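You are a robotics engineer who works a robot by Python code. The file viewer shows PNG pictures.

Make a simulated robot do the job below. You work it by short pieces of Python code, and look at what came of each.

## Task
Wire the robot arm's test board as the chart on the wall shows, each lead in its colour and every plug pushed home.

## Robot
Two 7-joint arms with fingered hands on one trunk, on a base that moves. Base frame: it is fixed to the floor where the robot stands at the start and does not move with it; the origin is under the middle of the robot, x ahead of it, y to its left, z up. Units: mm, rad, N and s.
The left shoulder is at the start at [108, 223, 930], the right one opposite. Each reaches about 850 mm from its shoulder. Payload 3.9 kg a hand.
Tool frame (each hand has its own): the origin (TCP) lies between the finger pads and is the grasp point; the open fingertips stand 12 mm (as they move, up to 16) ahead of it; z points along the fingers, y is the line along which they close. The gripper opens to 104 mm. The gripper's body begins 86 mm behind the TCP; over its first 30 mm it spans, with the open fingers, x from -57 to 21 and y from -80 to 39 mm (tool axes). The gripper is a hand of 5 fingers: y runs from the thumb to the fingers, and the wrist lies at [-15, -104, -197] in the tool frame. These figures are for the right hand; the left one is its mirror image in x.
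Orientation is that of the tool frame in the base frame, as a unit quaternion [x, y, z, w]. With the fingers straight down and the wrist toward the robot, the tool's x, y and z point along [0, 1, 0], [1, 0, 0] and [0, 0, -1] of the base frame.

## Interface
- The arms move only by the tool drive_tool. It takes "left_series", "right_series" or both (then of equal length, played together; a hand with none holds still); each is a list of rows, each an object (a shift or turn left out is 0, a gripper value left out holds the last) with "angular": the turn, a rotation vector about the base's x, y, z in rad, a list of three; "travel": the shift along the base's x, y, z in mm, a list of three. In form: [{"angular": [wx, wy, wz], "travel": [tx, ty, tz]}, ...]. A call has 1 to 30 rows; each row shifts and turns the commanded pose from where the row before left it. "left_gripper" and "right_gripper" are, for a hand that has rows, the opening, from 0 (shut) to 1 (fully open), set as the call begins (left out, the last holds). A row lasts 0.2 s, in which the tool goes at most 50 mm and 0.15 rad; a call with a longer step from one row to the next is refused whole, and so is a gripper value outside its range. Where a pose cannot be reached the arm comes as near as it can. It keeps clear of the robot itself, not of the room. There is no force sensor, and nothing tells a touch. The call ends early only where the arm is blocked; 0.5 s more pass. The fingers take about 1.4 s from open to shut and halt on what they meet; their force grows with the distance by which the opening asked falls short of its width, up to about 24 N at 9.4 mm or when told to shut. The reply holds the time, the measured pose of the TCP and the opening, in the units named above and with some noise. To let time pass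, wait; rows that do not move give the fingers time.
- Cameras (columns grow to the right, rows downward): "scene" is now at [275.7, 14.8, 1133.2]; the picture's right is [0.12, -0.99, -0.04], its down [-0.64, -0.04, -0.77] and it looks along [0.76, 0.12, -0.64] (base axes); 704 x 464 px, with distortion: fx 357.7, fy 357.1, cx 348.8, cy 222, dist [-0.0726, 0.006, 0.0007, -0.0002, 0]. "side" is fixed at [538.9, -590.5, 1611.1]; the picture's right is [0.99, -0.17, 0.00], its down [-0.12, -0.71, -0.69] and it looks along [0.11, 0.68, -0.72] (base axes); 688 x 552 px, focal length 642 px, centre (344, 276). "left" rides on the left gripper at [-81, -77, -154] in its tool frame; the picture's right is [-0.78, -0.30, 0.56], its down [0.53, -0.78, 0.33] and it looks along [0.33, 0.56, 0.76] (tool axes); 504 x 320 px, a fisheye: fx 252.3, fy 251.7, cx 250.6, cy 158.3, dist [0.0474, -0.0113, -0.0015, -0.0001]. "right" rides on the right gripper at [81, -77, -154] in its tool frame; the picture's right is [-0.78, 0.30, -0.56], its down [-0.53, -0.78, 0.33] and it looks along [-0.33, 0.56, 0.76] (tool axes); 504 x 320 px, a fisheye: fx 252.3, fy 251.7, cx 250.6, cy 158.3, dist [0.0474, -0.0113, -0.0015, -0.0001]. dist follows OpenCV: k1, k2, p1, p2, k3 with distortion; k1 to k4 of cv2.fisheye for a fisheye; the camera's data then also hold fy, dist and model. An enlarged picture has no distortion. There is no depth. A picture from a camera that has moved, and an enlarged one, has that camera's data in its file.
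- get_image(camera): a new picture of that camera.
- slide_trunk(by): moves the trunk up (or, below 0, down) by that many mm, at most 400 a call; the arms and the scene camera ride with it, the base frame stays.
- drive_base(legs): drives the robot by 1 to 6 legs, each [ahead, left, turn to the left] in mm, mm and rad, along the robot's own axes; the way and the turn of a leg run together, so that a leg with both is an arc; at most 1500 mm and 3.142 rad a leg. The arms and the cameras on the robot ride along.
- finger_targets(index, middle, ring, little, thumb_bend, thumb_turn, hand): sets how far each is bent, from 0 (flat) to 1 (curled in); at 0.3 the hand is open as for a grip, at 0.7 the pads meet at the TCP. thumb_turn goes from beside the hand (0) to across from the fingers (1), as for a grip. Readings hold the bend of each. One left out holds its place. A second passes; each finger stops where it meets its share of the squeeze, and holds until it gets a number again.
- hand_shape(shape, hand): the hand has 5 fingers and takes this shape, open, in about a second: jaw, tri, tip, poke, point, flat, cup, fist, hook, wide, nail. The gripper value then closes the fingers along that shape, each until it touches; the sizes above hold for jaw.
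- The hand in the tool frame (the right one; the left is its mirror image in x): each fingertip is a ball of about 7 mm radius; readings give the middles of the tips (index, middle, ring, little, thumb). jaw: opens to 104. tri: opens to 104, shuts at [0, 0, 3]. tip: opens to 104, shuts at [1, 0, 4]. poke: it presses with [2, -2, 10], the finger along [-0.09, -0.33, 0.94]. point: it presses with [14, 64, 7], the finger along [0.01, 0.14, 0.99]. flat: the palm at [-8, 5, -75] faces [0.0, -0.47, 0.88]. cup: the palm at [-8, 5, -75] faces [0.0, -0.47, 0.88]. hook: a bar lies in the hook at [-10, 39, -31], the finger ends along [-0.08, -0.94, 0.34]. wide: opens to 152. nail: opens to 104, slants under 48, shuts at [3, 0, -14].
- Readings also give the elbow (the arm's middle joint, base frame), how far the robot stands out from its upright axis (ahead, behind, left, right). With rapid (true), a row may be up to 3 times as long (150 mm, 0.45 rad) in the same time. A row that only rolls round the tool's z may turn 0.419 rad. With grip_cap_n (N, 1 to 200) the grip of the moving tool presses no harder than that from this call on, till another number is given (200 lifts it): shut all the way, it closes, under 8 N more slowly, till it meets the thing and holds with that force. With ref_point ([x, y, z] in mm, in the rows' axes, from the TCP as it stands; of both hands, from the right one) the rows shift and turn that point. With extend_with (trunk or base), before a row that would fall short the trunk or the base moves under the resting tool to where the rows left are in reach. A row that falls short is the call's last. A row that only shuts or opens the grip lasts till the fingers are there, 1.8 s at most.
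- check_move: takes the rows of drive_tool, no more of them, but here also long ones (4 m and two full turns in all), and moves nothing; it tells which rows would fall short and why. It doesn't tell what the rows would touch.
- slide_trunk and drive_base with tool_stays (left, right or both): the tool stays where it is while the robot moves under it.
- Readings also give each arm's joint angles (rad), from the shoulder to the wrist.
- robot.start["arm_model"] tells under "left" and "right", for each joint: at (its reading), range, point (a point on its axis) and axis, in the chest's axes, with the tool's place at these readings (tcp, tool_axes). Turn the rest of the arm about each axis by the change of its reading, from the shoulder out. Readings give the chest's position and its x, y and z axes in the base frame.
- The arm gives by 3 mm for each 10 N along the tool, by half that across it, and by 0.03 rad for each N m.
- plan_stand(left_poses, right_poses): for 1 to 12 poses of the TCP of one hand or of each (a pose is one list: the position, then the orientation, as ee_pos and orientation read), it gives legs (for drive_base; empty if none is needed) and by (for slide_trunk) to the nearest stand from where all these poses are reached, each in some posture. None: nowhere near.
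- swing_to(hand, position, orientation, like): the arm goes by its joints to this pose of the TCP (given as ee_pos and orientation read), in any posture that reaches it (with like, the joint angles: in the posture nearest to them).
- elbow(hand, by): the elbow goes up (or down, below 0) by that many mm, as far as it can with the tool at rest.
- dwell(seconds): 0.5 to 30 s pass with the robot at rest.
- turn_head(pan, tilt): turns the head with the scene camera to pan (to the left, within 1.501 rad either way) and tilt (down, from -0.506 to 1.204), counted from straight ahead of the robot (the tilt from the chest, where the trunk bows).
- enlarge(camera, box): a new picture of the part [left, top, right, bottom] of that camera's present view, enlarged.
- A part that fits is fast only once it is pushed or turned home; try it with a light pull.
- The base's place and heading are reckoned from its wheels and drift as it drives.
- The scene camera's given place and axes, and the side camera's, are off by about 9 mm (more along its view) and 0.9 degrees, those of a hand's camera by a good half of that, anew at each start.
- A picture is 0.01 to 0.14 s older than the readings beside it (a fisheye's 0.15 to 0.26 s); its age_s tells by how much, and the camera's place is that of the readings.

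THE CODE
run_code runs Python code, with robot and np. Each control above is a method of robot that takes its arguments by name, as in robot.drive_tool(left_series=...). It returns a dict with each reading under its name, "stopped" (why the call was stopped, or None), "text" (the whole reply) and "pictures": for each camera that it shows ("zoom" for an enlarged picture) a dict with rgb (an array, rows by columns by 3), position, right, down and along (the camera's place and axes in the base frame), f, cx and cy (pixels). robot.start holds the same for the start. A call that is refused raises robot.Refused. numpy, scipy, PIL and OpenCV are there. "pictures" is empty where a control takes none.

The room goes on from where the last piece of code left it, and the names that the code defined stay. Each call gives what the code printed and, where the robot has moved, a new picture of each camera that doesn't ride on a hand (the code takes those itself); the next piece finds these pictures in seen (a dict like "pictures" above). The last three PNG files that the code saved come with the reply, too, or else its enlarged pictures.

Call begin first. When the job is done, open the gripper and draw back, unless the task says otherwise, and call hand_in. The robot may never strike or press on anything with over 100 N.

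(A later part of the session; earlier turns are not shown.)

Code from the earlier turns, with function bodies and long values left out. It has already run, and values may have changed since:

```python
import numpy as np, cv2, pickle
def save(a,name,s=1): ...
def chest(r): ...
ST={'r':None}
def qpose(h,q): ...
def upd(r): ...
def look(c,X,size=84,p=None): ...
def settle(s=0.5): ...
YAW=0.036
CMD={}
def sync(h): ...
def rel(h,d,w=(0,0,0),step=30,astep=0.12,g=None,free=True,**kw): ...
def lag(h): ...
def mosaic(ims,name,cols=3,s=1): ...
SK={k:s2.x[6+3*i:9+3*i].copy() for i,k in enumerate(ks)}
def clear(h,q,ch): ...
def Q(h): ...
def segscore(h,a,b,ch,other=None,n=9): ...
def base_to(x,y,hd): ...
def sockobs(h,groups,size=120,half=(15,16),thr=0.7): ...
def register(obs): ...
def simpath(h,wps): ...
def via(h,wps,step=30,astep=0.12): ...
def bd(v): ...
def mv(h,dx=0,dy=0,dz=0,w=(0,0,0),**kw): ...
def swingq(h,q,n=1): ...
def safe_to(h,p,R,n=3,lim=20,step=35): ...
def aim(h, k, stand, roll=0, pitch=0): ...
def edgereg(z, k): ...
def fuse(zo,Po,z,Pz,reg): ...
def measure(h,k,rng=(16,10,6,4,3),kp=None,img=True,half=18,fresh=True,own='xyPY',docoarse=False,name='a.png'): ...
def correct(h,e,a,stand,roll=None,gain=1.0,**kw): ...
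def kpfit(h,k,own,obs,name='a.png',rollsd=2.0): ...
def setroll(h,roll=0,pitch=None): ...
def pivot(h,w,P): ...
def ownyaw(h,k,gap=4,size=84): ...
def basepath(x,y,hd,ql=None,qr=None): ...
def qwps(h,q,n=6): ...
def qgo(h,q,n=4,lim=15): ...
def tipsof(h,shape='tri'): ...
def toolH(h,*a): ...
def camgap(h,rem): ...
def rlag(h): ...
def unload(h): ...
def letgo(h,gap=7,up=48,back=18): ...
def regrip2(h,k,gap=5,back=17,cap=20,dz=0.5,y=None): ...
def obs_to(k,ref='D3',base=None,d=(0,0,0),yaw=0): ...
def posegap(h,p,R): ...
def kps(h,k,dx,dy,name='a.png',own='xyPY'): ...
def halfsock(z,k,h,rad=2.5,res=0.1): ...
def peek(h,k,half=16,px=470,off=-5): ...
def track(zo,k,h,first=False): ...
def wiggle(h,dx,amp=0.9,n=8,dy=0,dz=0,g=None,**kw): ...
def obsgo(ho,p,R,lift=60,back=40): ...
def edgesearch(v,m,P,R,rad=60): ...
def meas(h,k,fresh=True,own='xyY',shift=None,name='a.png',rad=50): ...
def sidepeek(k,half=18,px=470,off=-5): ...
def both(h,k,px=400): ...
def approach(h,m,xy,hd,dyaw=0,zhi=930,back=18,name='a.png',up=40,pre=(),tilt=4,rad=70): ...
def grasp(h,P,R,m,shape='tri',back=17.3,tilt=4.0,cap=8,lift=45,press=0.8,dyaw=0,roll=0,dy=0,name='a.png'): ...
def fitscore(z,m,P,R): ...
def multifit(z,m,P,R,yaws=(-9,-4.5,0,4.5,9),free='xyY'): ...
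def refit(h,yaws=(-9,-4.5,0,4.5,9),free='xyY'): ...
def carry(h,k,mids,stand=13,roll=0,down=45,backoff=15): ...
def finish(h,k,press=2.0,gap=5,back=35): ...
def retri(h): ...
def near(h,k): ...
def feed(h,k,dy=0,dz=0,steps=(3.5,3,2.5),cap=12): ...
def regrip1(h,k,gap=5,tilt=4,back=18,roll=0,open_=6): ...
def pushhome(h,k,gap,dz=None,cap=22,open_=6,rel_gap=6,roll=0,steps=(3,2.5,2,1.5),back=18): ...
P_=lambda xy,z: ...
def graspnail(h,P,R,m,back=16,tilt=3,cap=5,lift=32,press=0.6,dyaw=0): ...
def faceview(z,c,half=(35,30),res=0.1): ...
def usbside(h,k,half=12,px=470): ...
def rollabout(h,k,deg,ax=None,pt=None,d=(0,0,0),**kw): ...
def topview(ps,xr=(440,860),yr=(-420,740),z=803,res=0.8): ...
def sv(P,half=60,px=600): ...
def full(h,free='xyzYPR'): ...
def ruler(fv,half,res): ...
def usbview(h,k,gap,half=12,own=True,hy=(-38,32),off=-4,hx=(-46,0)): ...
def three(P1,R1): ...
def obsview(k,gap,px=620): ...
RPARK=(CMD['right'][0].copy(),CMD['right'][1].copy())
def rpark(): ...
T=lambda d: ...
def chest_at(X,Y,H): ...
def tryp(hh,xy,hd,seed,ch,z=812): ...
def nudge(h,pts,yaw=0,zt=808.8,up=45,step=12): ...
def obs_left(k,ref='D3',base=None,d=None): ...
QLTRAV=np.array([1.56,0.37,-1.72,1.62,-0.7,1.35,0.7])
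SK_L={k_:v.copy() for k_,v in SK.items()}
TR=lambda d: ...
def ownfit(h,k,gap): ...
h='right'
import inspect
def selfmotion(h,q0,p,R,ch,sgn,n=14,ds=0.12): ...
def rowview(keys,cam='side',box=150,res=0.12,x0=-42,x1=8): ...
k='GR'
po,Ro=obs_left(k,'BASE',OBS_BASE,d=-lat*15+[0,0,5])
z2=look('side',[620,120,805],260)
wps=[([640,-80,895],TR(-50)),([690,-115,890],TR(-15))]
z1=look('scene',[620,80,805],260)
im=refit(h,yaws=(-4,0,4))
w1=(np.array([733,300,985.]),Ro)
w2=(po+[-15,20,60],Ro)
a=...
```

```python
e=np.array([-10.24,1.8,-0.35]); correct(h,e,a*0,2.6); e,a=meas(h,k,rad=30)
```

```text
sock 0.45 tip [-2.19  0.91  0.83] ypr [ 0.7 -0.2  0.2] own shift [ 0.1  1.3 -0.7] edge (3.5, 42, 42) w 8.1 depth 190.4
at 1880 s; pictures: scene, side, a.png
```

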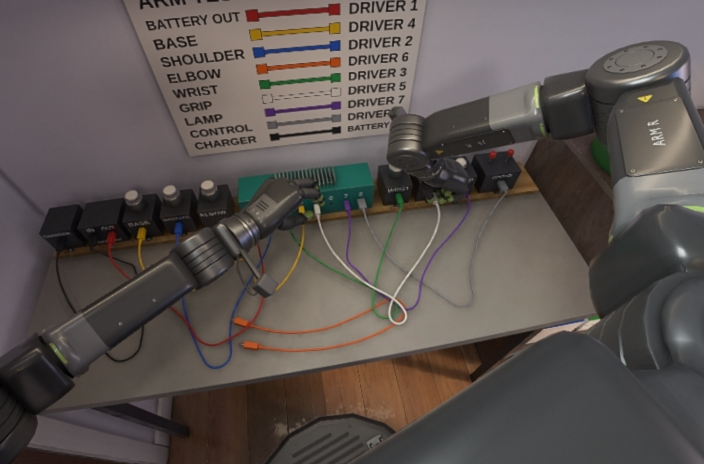

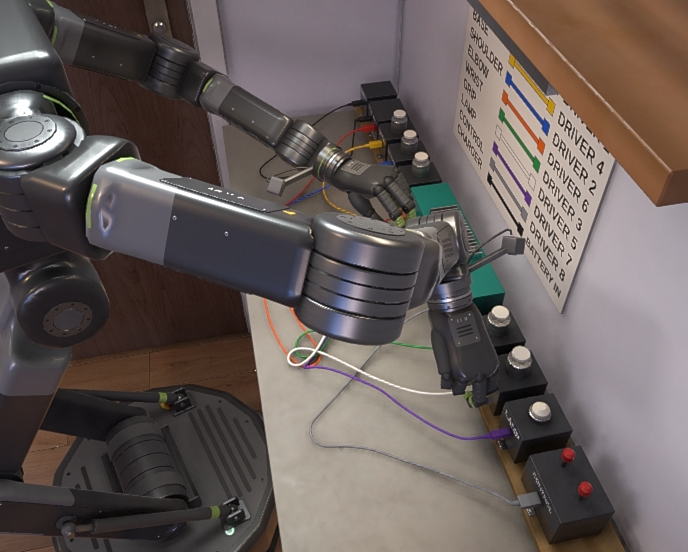

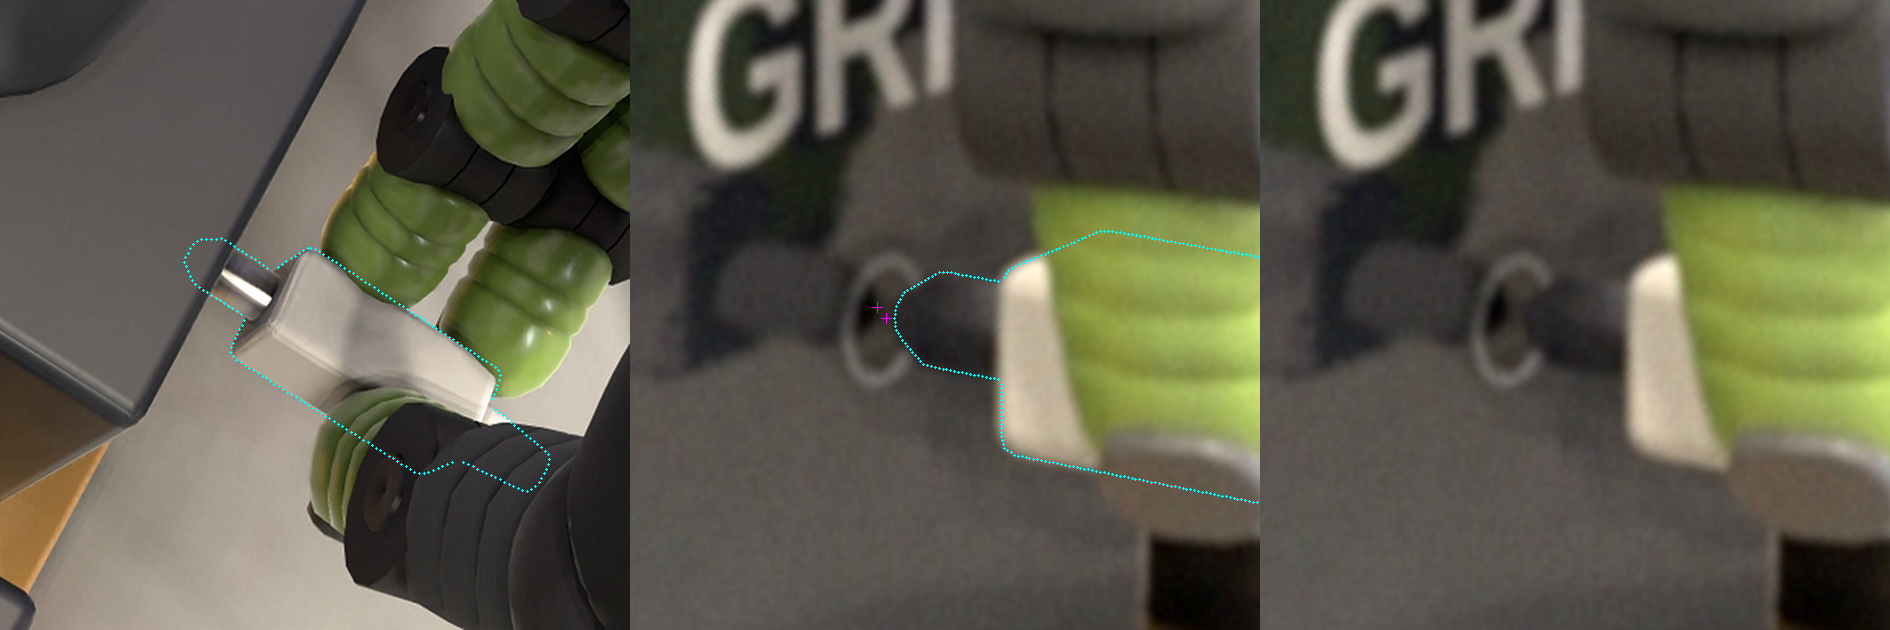

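```python
feed(h,k,-0.4,-0.6,steps=(2.8,3,2.5,1.5))
```

```text
lag [-0.9 -0.1 -0.3] w 8.1 s 0.50
  lag [-1.1  1.5  1.3] w 8.0 s 0.45
  lag [-0.8 -0.7  0. ] w 7.5 s 0.46
  lag [-3.7 -0.1 -0.6] w 7.0 s 0.39
at 1889 s; pictures: scene, side, a.png
```

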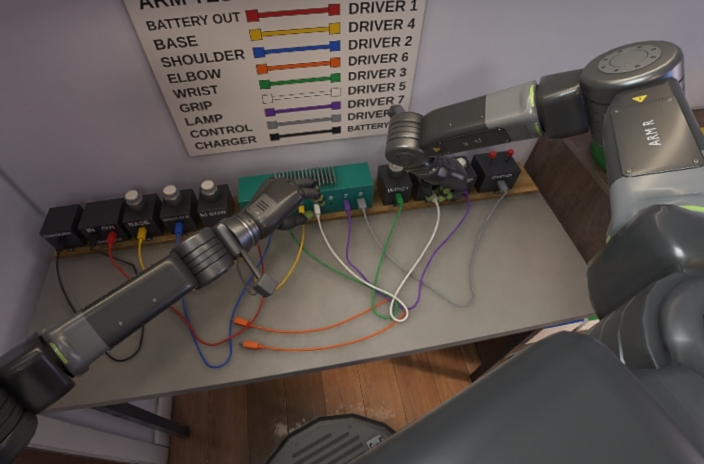

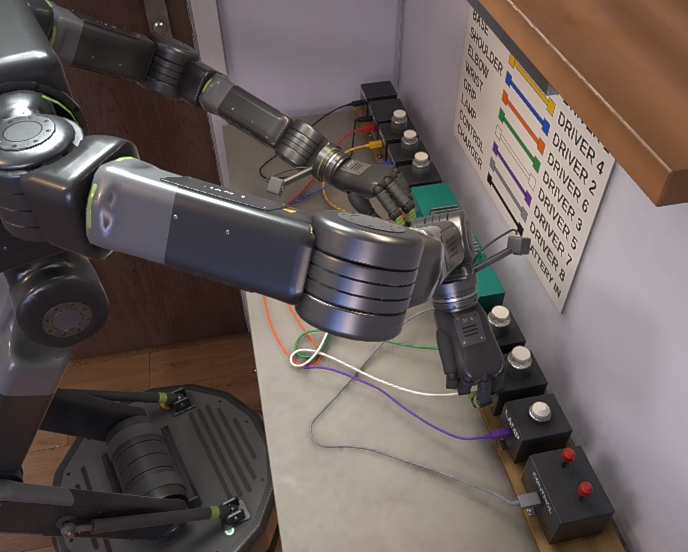

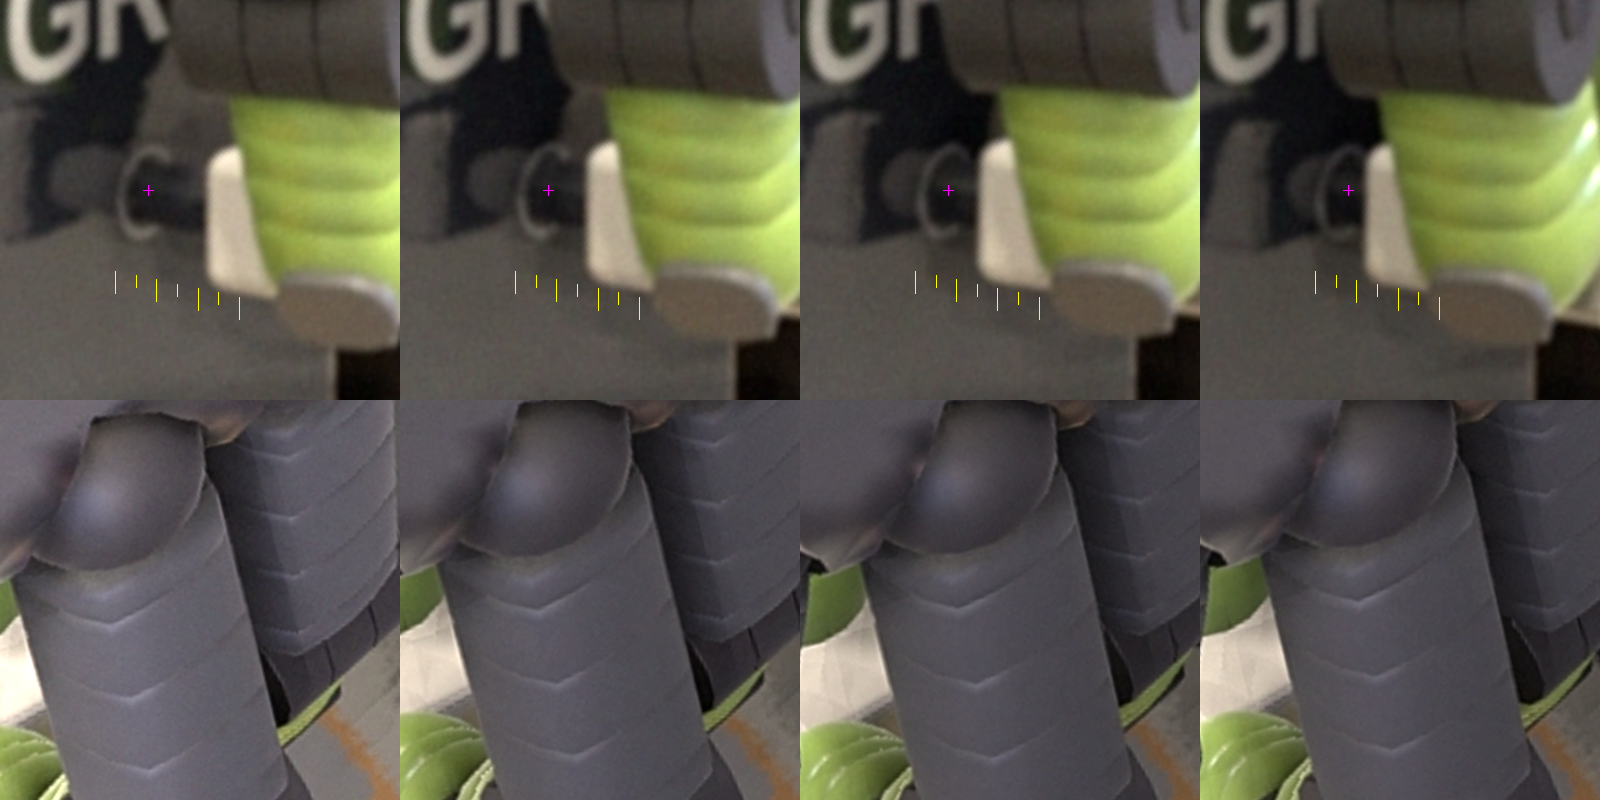

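```python
pushhome(h,k,4.8,back=19.2)
```

```text
multifit 98 [ 804.32 -117.94  845.2 ] [ 3.4 -0.   0. ]
plug [-5.4 -0.4  0. ] yaw 1.9 edge (3.3024999999999993, 40, 42)
  lag [ 0.5 -0.3  0.3] w 6.5 s 0.44
  lag [-2.2 -1.1  1.6] w 6.5 s 0.46
  lag [-5.3  0.5 -0.4] w 6.5 s 0.39
  lag [-4.8 -0.5  0.3] w 6.5 s 0.39
  lag [-4.9  0.8  0.3] w 6.4 s 0.39
at 1913 s; pictures: scene, side, b.png, a.png
```

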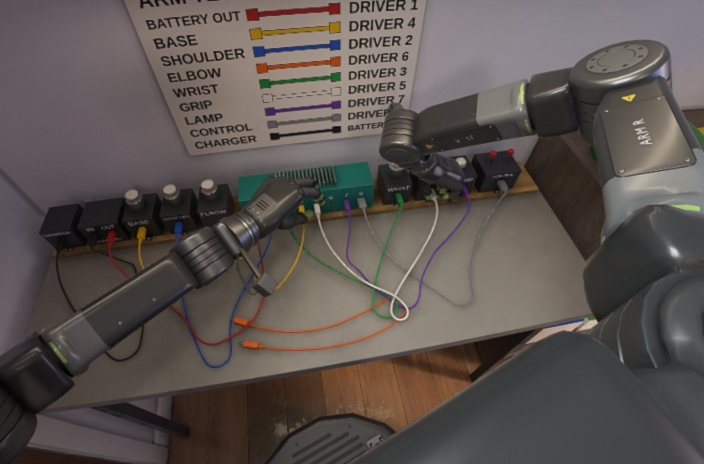

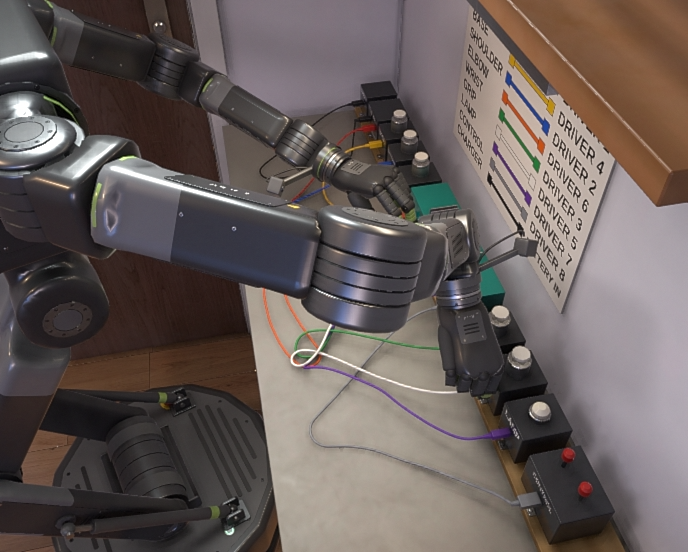

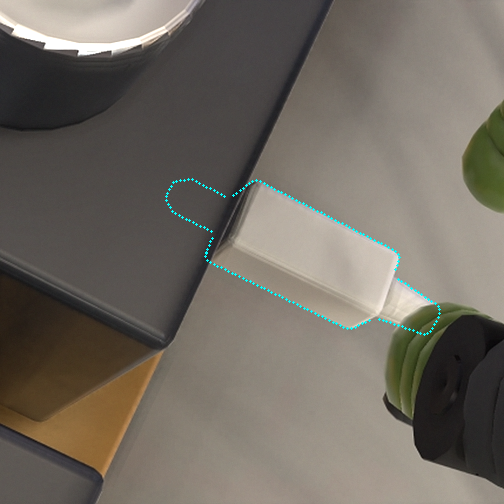

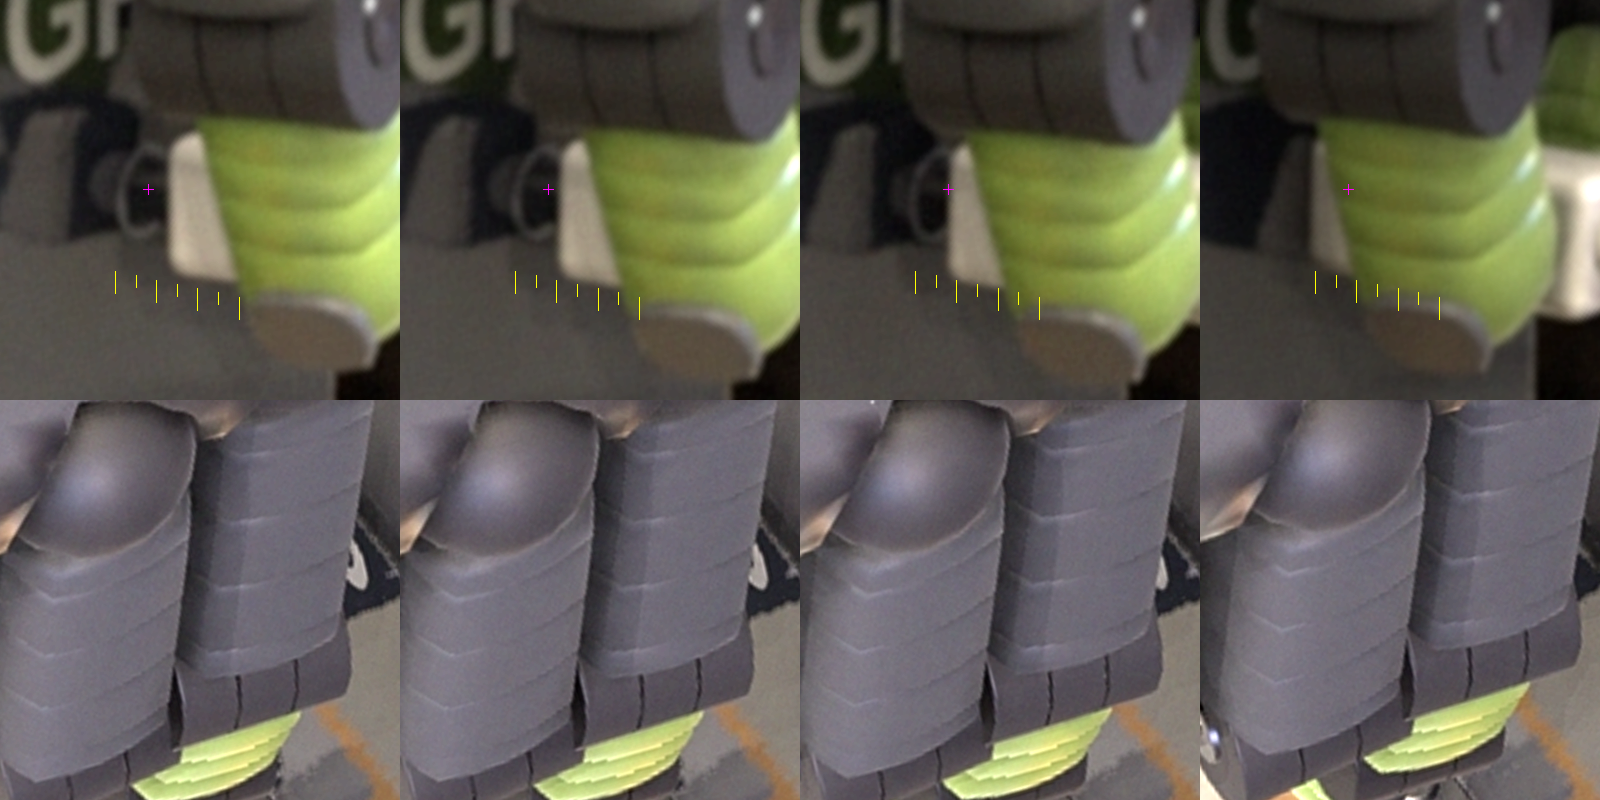

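```python
def finish2(h,k,press=1.0,gap=5,back=35):
    ims=[]
    if press: wiggle(h,press,amp=0.5)
    ims.append(both(h,k)); l=np.clip(bd(lag(h))[0],-6,-2)
    mv(h,l-2.5); ims.append(both(h,k))
    wiggle(h,2.5+3.5,amp=0.5); ims.append(both(h,k)); unload(h)
    letgo(h,gap=gap,up=55,back=back); ims.append(both(h,k))
    mosaic(ims,'a.png',cols=4)
finish2(h,k); retri(h); save(sidepeek(k,half=24,px=700,off=-8),'b.png')
```

```text
lag [-3.6  1.1  0.8] w 6.4 s 0.43
  lag [0.7 1.7 0.4] w 6.4 s 0.40
  lag [-3.5 -0.9  0.1] w 6.5 s 0.41
  lag [ 1.2 -0.4  1.4] w 15.5 s 0.36
at 1929 s; pictures: scene, side, a.png, b.png
```

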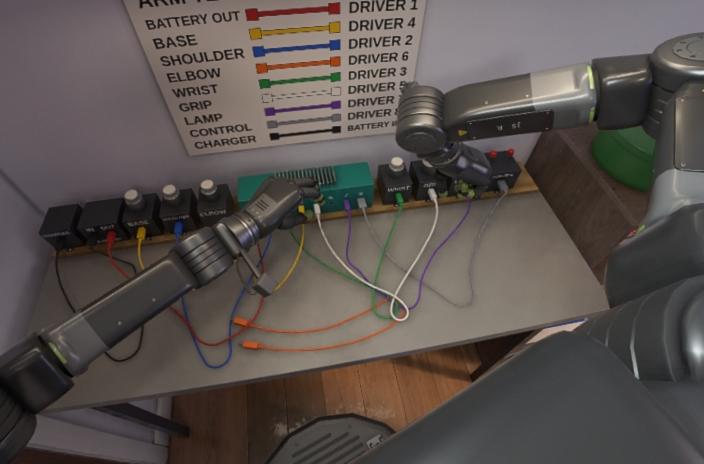

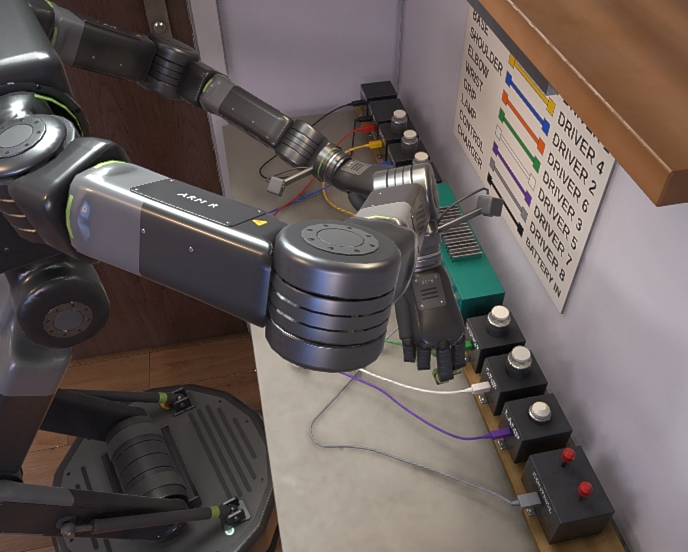

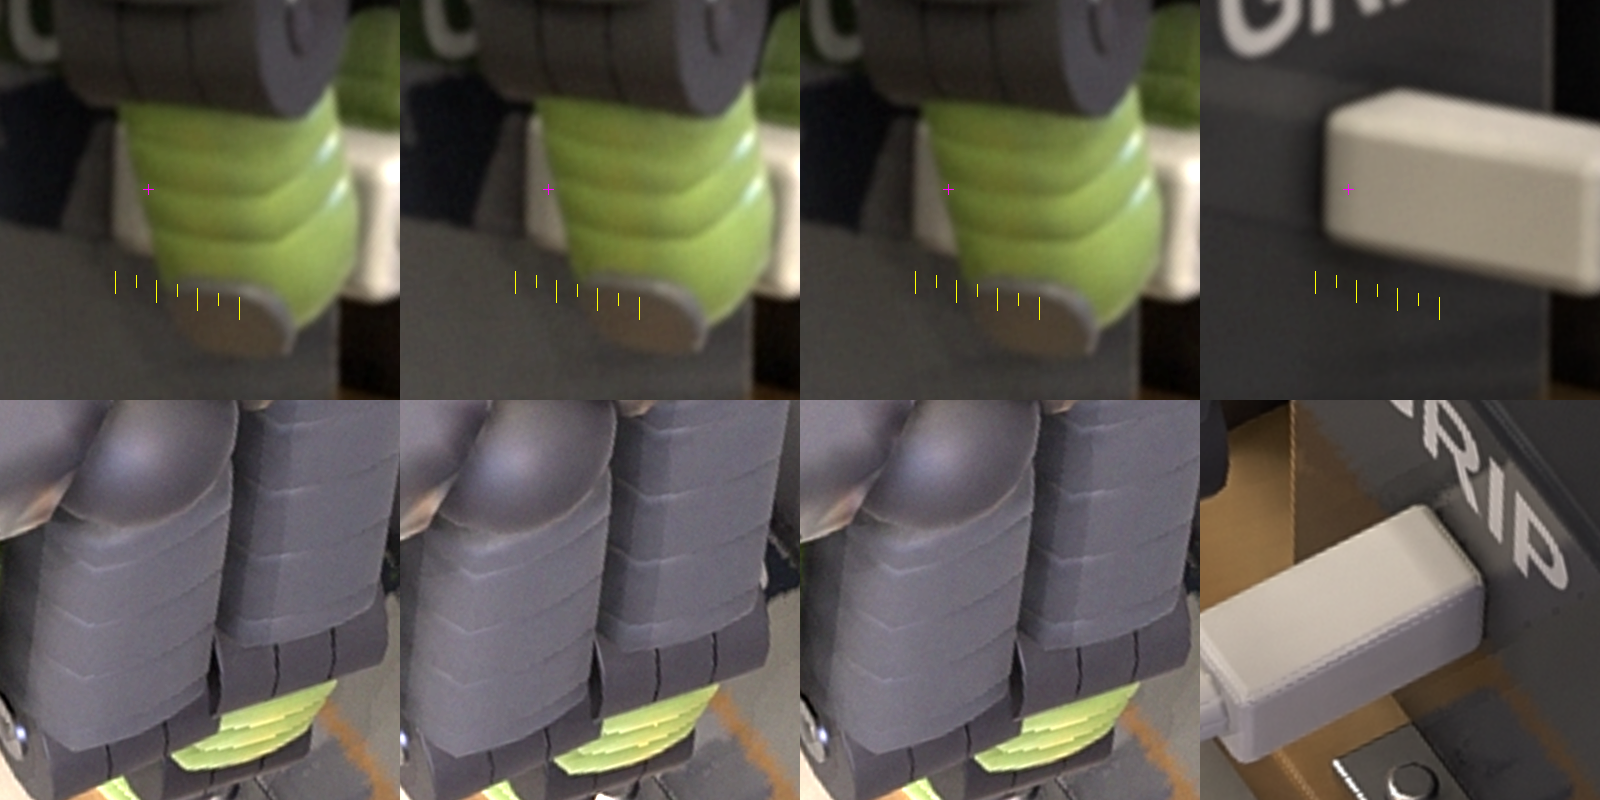

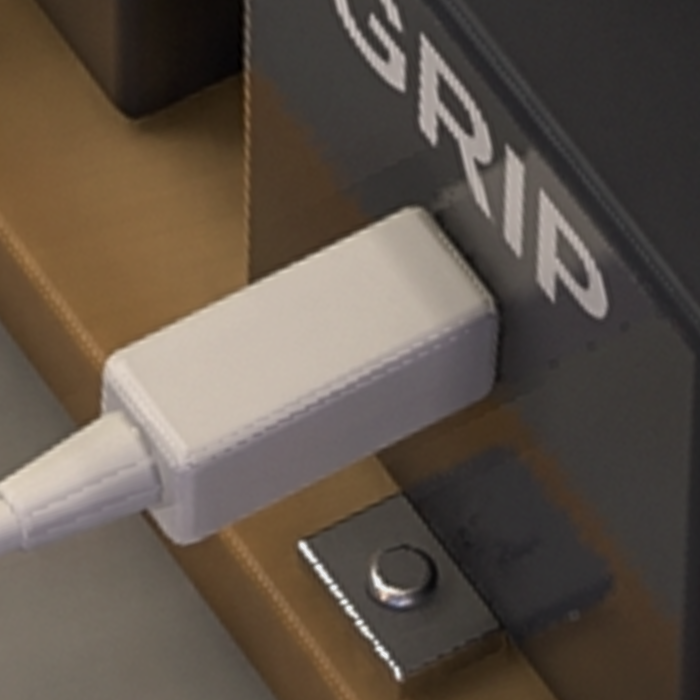

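```python
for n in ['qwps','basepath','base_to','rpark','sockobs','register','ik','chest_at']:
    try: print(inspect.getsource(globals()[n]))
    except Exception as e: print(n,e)
print(Q('left'),Q('right'),CMD['left'][0],CMD['right'][0])
w=qwps('left',QLTRAV,8); print([p.round() for p,_ in w]); simpath('left',w)
```

```text
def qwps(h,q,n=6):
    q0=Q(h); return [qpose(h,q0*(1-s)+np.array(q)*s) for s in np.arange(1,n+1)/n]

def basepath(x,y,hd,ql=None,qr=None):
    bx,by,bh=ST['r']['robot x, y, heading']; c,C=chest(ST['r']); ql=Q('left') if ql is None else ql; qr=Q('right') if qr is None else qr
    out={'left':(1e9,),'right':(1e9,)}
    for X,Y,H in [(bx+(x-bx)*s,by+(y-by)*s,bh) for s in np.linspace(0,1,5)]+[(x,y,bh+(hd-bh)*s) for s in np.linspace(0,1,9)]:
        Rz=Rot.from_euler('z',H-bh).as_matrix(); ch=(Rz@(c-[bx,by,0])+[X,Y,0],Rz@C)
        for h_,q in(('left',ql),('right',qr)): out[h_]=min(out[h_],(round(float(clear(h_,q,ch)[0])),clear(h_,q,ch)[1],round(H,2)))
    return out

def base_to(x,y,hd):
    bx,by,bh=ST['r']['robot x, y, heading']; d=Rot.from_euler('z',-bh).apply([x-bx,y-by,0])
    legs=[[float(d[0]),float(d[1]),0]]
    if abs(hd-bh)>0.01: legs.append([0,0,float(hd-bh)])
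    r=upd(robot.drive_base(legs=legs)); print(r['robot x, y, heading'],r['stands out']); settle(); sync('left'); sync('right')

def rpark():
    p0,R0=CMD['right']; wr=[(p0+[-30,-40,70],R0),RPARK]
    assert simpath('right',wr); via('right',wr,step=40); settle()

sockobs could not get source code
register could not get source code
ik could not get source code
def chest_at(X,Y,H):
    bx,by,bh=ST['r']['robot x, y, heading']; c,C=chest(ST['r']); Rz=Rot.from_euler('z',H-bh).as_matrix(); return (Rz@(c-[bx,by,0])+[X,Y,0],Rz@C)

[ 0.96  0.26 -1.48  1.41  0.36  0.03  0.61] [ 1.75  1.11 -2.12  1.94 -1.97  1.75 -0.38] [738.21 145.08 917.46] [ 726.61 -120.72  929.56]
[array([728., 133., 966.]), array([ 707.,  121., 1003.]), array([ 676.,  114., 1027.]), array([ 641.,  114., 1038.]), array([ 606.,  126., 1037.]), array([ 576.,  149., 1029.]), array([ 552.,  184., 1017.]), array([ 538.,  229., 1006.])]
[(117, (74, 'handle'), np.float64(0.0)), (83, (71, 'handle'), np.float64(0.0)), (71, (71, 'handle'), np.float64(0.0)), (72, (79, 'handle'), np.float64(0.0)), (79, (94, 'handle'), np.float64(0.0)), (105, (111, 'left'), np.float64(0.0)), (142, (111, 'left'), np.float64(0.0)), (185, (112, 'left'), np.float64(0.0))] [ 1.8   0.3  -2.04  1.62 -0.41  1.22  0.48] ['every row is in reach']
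at 1929 s; pictures: scene, side
```

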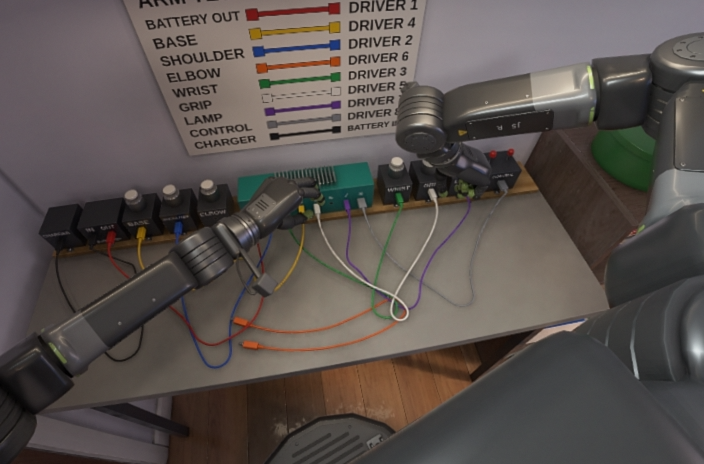

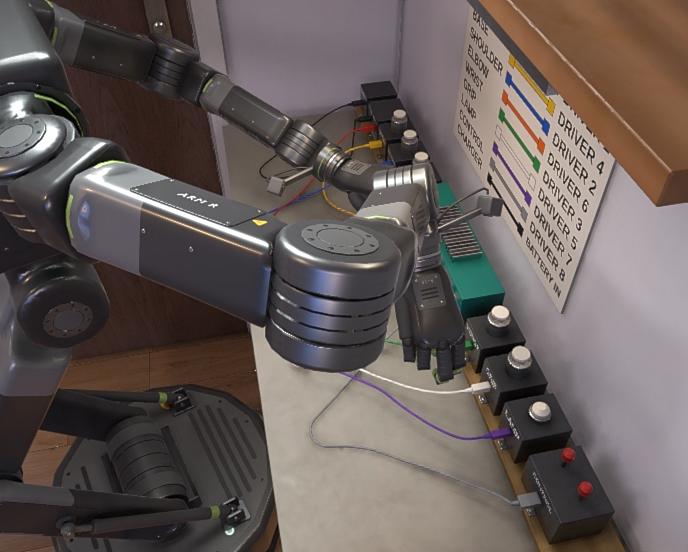

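```python
qgo('left',QLTRAV,4,lim=28)
QRP=[1.69,1.09,-1.97,1.96,0.18,0.14,1.15]; QRM=[1.99,1.54,-2.26,2.02,-0.19,0.5,1.38]
ch=chest(ST['r'])
print(qpose('right',np.array(QRM))[0],qpose('right',np.array(QRP))[0])
print(segscore('right',Q('right'),np.array(QRM),ch,Q('left'),n=15),segscore('right',np.array(QRM),np.array(QRP),ch,Q('left'),n=15))
w=qwps('right',QRM,8); print([p.round() for p,_ in w]); simpath('right',w)
```

```text
[ 1.16  0.29 -1.6   1.47  0.23  0.36  0.53] 70 handle
   [ 1.36  0.31 -1.73  1.52  0.04  0.68  0.51] 91 handle
   [ 1.58  0.31 -1.87  1.57 -0.18  0.97  0.5 ] 110 left
   [ 1.79  0.3  -2.04  1.63 -0.41  1.21  0.47] 115 left
[ 699.93   56.57 1058.49] [ 723.82  206.7  1059.98]
70.2970841647107 98.35576959455508
[array([699., -96., 916.]), array([676., -65., 914.]), array([660., -32., 922.]), array([653.,  -1., 940.]), array([653.,  26., 966.]), array([662.,  45., 996.]), array([ 678.,   56., 1028.]), array([ 700.,   57., 1058.])]
[(224, (91, 'back'), np.float64(0.0)), (240, (103, 'back'), np.float64(0.0)), (231, (126, 'back'), np.float64(0.0)), (187, (160, 'back'), np.float64(0.0)), (160, (168, 'back'), np.float64(0.0)), (158, (173, 'back'), np.float64(0.0)), (159, (179, 'back'), np.float64(0.0)), (170, (177, 'back'), np.float64(0.0))] [ 1.59  1.55 -1.85  2.02 -0.22  0.5   1.41] ['every row is in reach']
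at 1935 s; pictures: scene, side
```

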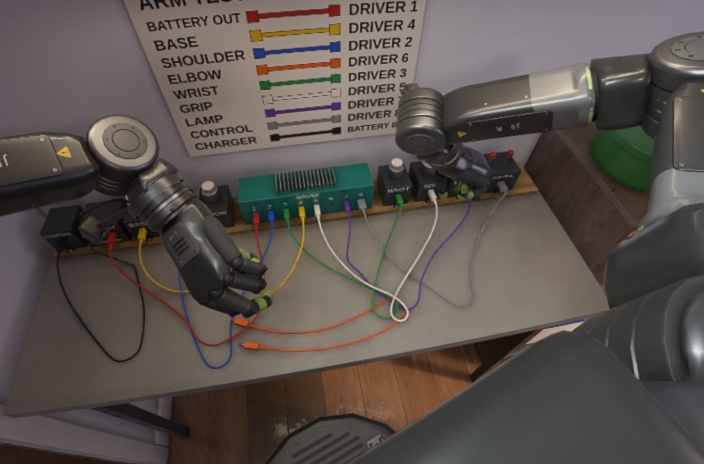

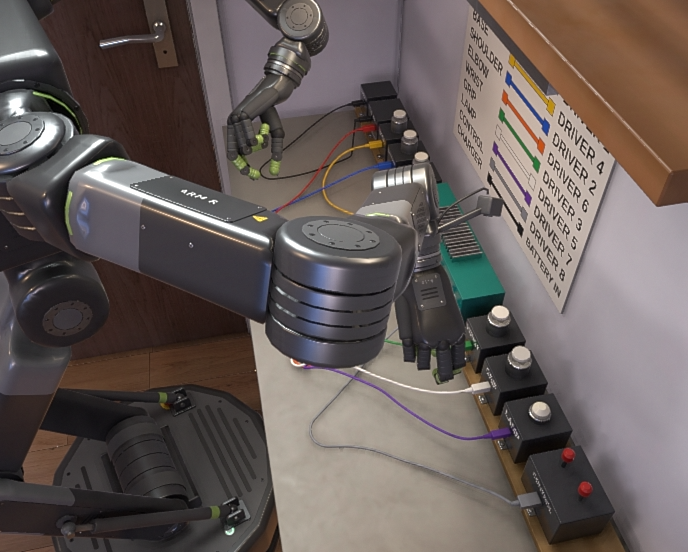

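```python
qgo('right',QRM,4,lim=28)
w=qwps('right',QRP,6)
if simpath('right',w): qgo('right',QRP,3,lim=28)
print(basepath(227,90,-0.353))
```

```text
[ 1.65  1.25 -1.96  1.96 -1.56  1.49  0.07] 92 table
   [ 1.57  1.37 -1.85  1.98 -1.14  1.19  0.54] 118 table
   [ 1.51  1.46 -1.77  2.   -0.7   0.85  1.  ] 158 boxes
   [ 1.46  1.55 -1.72  2.02 -0.24  0.51  1.42] 162 back
[(173, (170, 'back'), np.float64(0.1)), (158, (163, 'back'), np.float64(0.1)), (142, (158, 'back'), np.float64(0.0)), (125, (154, 'back'), np.float64(0.1)), (111, (152, 'back'), np.float64(0.1)), (98, (141, 'shelf'), np.float64(0.1))] [ 1.59  1.11 -1.85  1.96 -0.21  0.14  1.52] ['every row is in reach']
   [ 1.44  1.4  -1.7   2.   -0.15  0.39  1.36] 147 back
   [ 1.47  1.25 -1.71  1.98 -0.17  0.26  1.43] 137 back
   [ 1.59  1.11 -1.85  1.97 -0.23  0.13  1.53] 137 back
{'left': (46, 'shelf', np.float64(-0.35)), 'right': (137, 'back', 0.34)}
at 1947 s; pictures: scene, side
```

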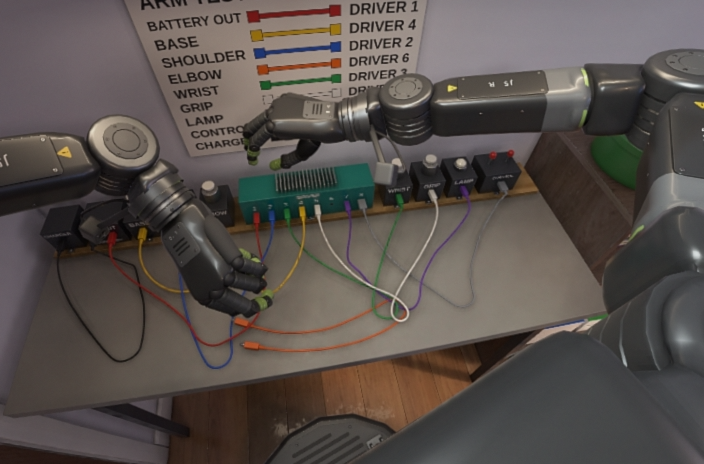

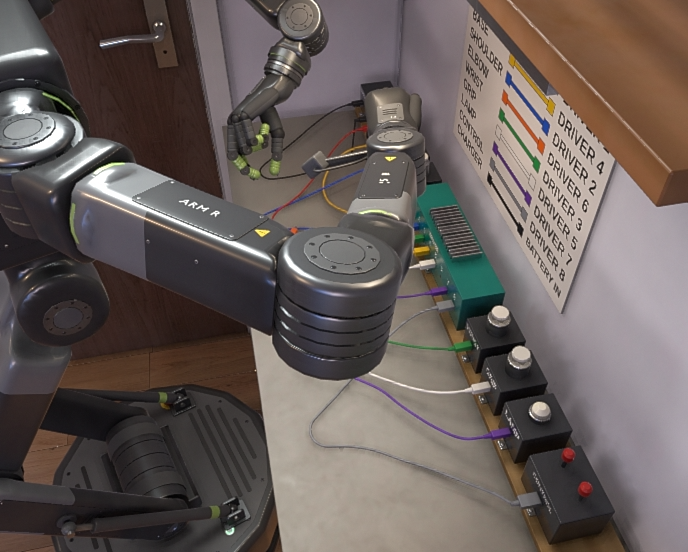

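```python
mosaic([sidepeek(k_,half=24,px=450,off=-8) for k_ in ['D5','D7','D8','WR','GR','LA','CO']],'a.png',cols=4)
```

```text
at 1947 s; pictures: a.png
```

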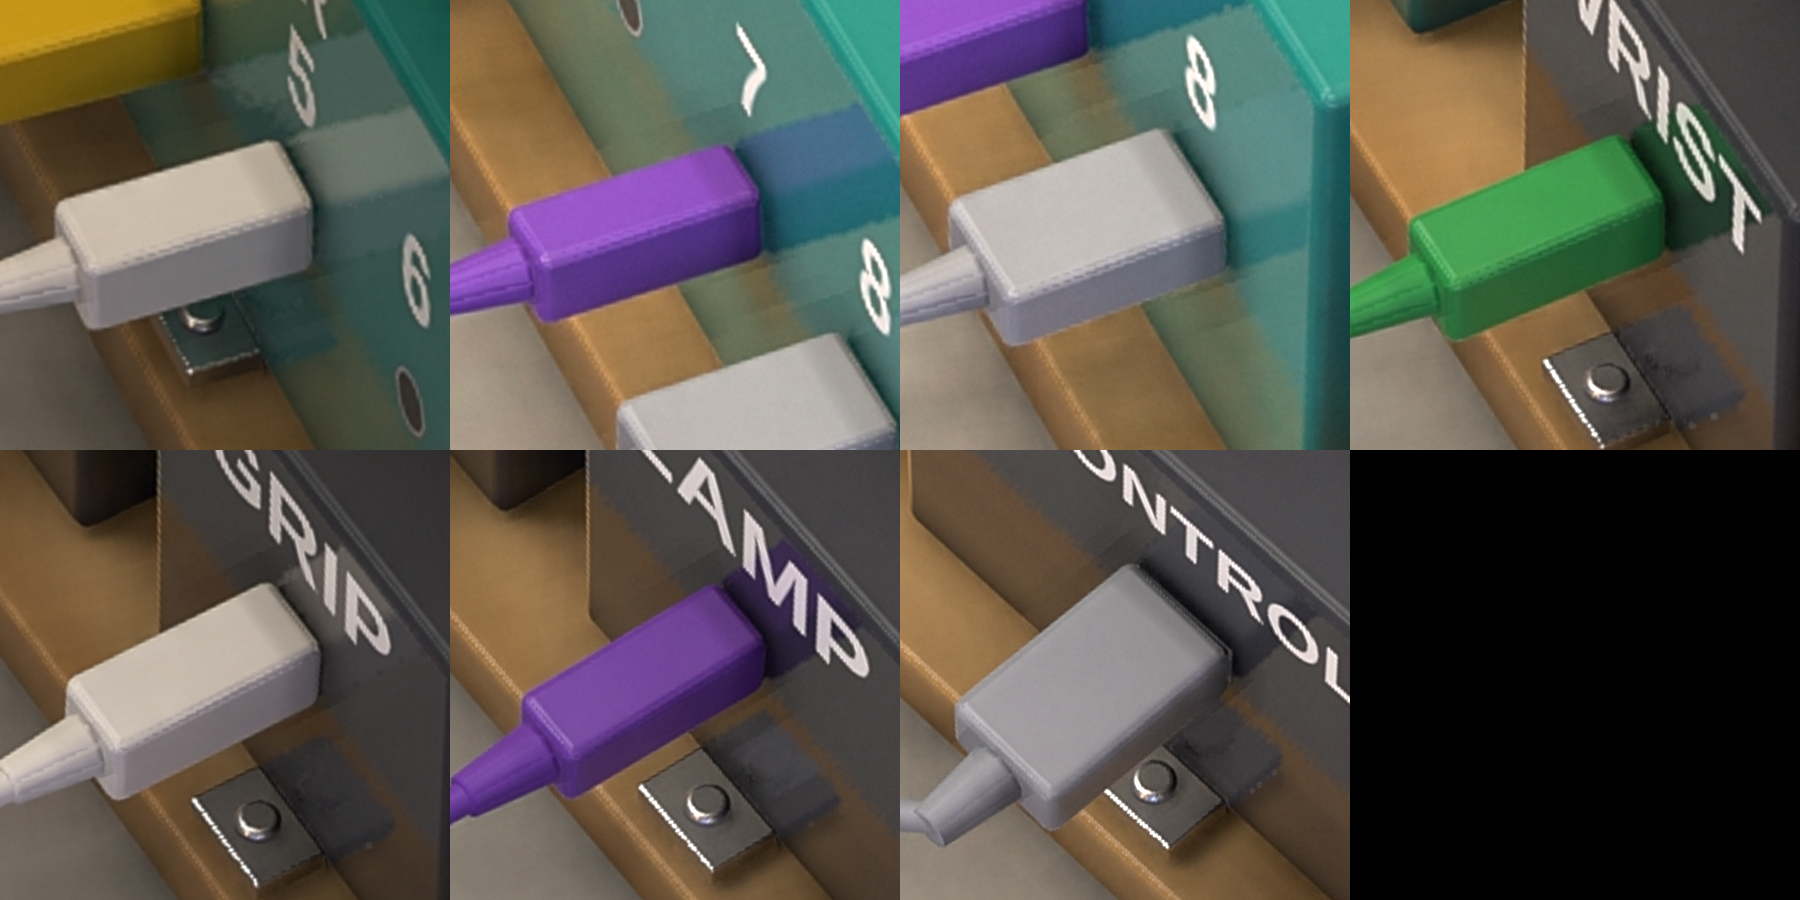

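```python
ims=[sidepeek(k_,half=13,px=700,off=-2) for k_ in ['D8','CO']]
mosaic(ims,'a.png')
mosaic([rowview(['D7','D8'],box=115,res=0.1),rowview(['LA','CO'],box=130,res=0.1)],'b.png',cols=1)
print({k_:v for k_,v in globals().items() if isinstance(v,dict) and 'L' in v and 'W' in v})
```

```text
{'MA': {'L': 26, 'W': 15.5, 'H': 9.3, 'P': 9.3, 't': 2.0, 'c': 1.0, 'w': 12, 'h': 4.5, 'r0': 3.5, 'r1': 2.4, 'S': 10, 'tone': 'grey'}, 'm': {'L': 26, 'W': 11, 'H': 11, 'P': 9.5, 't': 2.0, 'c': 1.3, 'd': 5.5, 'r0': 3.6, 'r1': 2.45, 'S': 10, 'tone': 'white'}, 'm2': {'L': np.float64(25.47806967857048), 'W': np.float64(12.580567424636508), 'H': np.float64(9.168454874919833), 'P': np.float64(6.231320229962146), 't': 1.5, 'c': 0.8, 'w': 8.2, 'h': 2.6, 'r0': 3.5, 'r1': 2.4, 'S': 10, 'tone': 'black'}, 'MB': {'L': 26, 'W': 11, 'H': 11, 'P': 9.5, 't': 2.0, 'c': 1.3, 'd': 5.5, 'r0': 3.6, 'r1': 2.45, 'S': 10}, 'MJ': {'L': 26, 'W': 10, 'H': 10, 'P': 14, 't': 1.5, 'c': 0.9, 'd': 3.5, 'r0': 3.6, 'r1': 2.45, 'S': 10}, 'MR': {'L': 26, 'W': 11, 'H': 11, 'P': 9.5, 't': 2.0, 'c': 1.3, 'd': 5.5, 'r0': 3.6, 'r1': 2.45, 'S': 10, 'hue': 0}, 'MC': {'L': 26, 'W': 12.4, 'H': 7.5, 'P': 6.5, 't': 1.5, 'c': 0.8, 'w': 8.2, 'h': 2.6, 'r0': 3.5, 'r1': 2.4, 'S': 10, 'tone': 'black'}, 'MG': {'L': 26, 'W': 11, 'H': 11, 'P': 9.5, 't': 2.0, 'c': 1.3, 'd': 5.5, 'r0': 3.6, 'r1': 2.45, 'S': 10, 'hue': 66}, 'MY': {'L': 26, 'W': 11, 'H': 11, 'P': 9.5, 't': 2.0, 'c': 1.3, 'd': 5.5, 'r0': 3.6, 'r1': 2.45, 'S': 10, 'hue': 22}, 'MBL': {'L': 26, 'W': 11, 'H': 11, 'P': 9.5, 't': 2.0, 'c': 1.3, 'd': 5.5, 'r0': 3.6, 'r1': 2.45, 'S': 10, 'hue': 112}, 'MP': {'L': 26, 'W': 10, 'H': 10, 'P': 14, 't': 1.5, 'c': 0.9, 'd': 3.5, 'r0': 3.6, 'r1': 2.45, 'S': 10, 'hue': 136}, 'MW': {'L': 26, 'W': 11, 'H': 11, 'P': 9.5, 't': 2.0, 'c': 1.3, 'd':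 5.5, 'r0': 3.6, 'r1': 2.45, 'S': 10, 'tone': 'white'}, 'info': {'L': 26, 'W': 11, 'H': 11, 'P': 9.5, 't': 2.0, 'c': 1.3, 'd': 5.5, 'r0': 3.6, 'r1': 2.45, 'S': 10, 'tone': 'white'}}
at 1947 s; pictures: a.png, b.png
```

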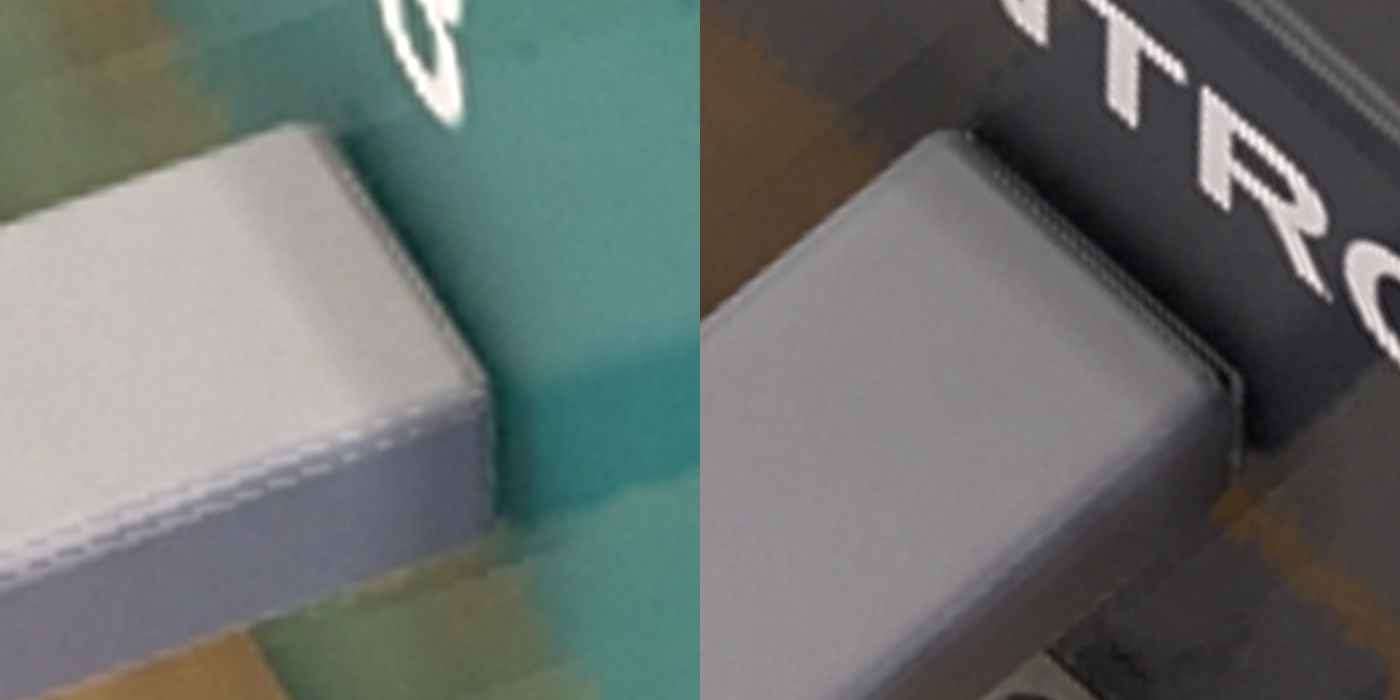

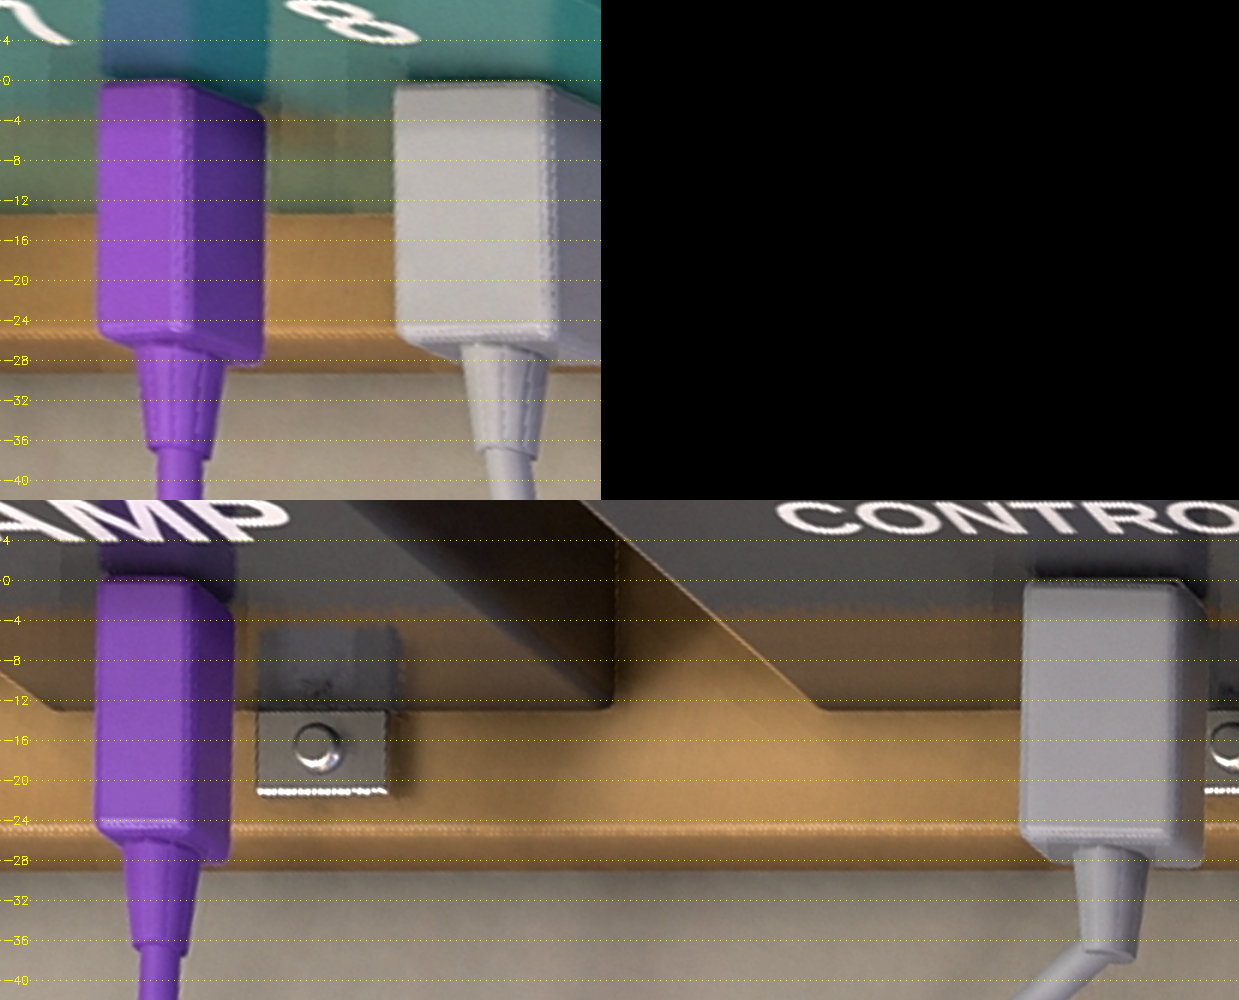

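```python
SK_R3={k_:v.copy() for k_,v in SK.items()}; YAW_R3=YAW
base_to(227,90,-0.353)
upd(robot.turn_head(pan=-0.25+0.45,tilt=0.9))
print({k_:(SK[k_]-SK_L[k_]).round(1) for k_ in ['EL','D6','D1']},YAW)
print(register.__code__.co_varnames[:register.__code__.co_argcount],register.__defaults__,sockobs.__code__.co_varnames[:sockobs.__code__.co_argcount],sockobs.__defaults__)
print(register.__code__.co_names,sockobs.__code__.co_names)
print(RPARK,CMD['right'],Q('right'),Q('left'),CMD['left'])
```

```text
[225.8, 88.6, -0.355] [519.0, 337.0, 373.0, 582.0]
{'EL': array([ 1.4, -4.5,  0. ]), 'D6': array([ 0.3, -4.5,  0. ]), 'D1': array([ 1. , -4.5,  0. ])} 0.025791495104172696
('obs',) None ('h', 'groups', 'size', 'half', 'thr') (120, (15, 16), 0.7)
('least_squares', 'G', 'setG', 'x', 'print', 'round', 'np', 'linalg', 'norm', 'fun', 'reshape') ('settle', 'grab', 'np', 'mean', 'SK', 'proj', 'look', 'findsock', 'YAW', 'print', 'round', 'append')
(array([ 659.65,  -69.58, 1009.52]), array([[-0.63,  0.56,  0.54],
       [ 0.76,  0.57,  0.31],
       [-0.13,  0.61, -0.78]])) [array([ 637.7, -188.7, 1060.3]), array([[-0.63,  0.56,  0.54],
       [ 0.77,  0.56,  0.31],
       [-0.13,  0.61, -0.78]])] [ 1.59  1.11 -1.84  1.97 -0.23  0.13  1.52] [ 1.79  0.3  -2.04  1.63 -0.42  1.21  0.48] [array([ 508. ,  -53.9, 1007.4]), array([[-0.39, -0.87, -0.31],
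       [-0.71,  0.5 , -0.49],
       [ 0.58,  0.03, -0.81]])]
at 1951 s; pictures: scene, side
```

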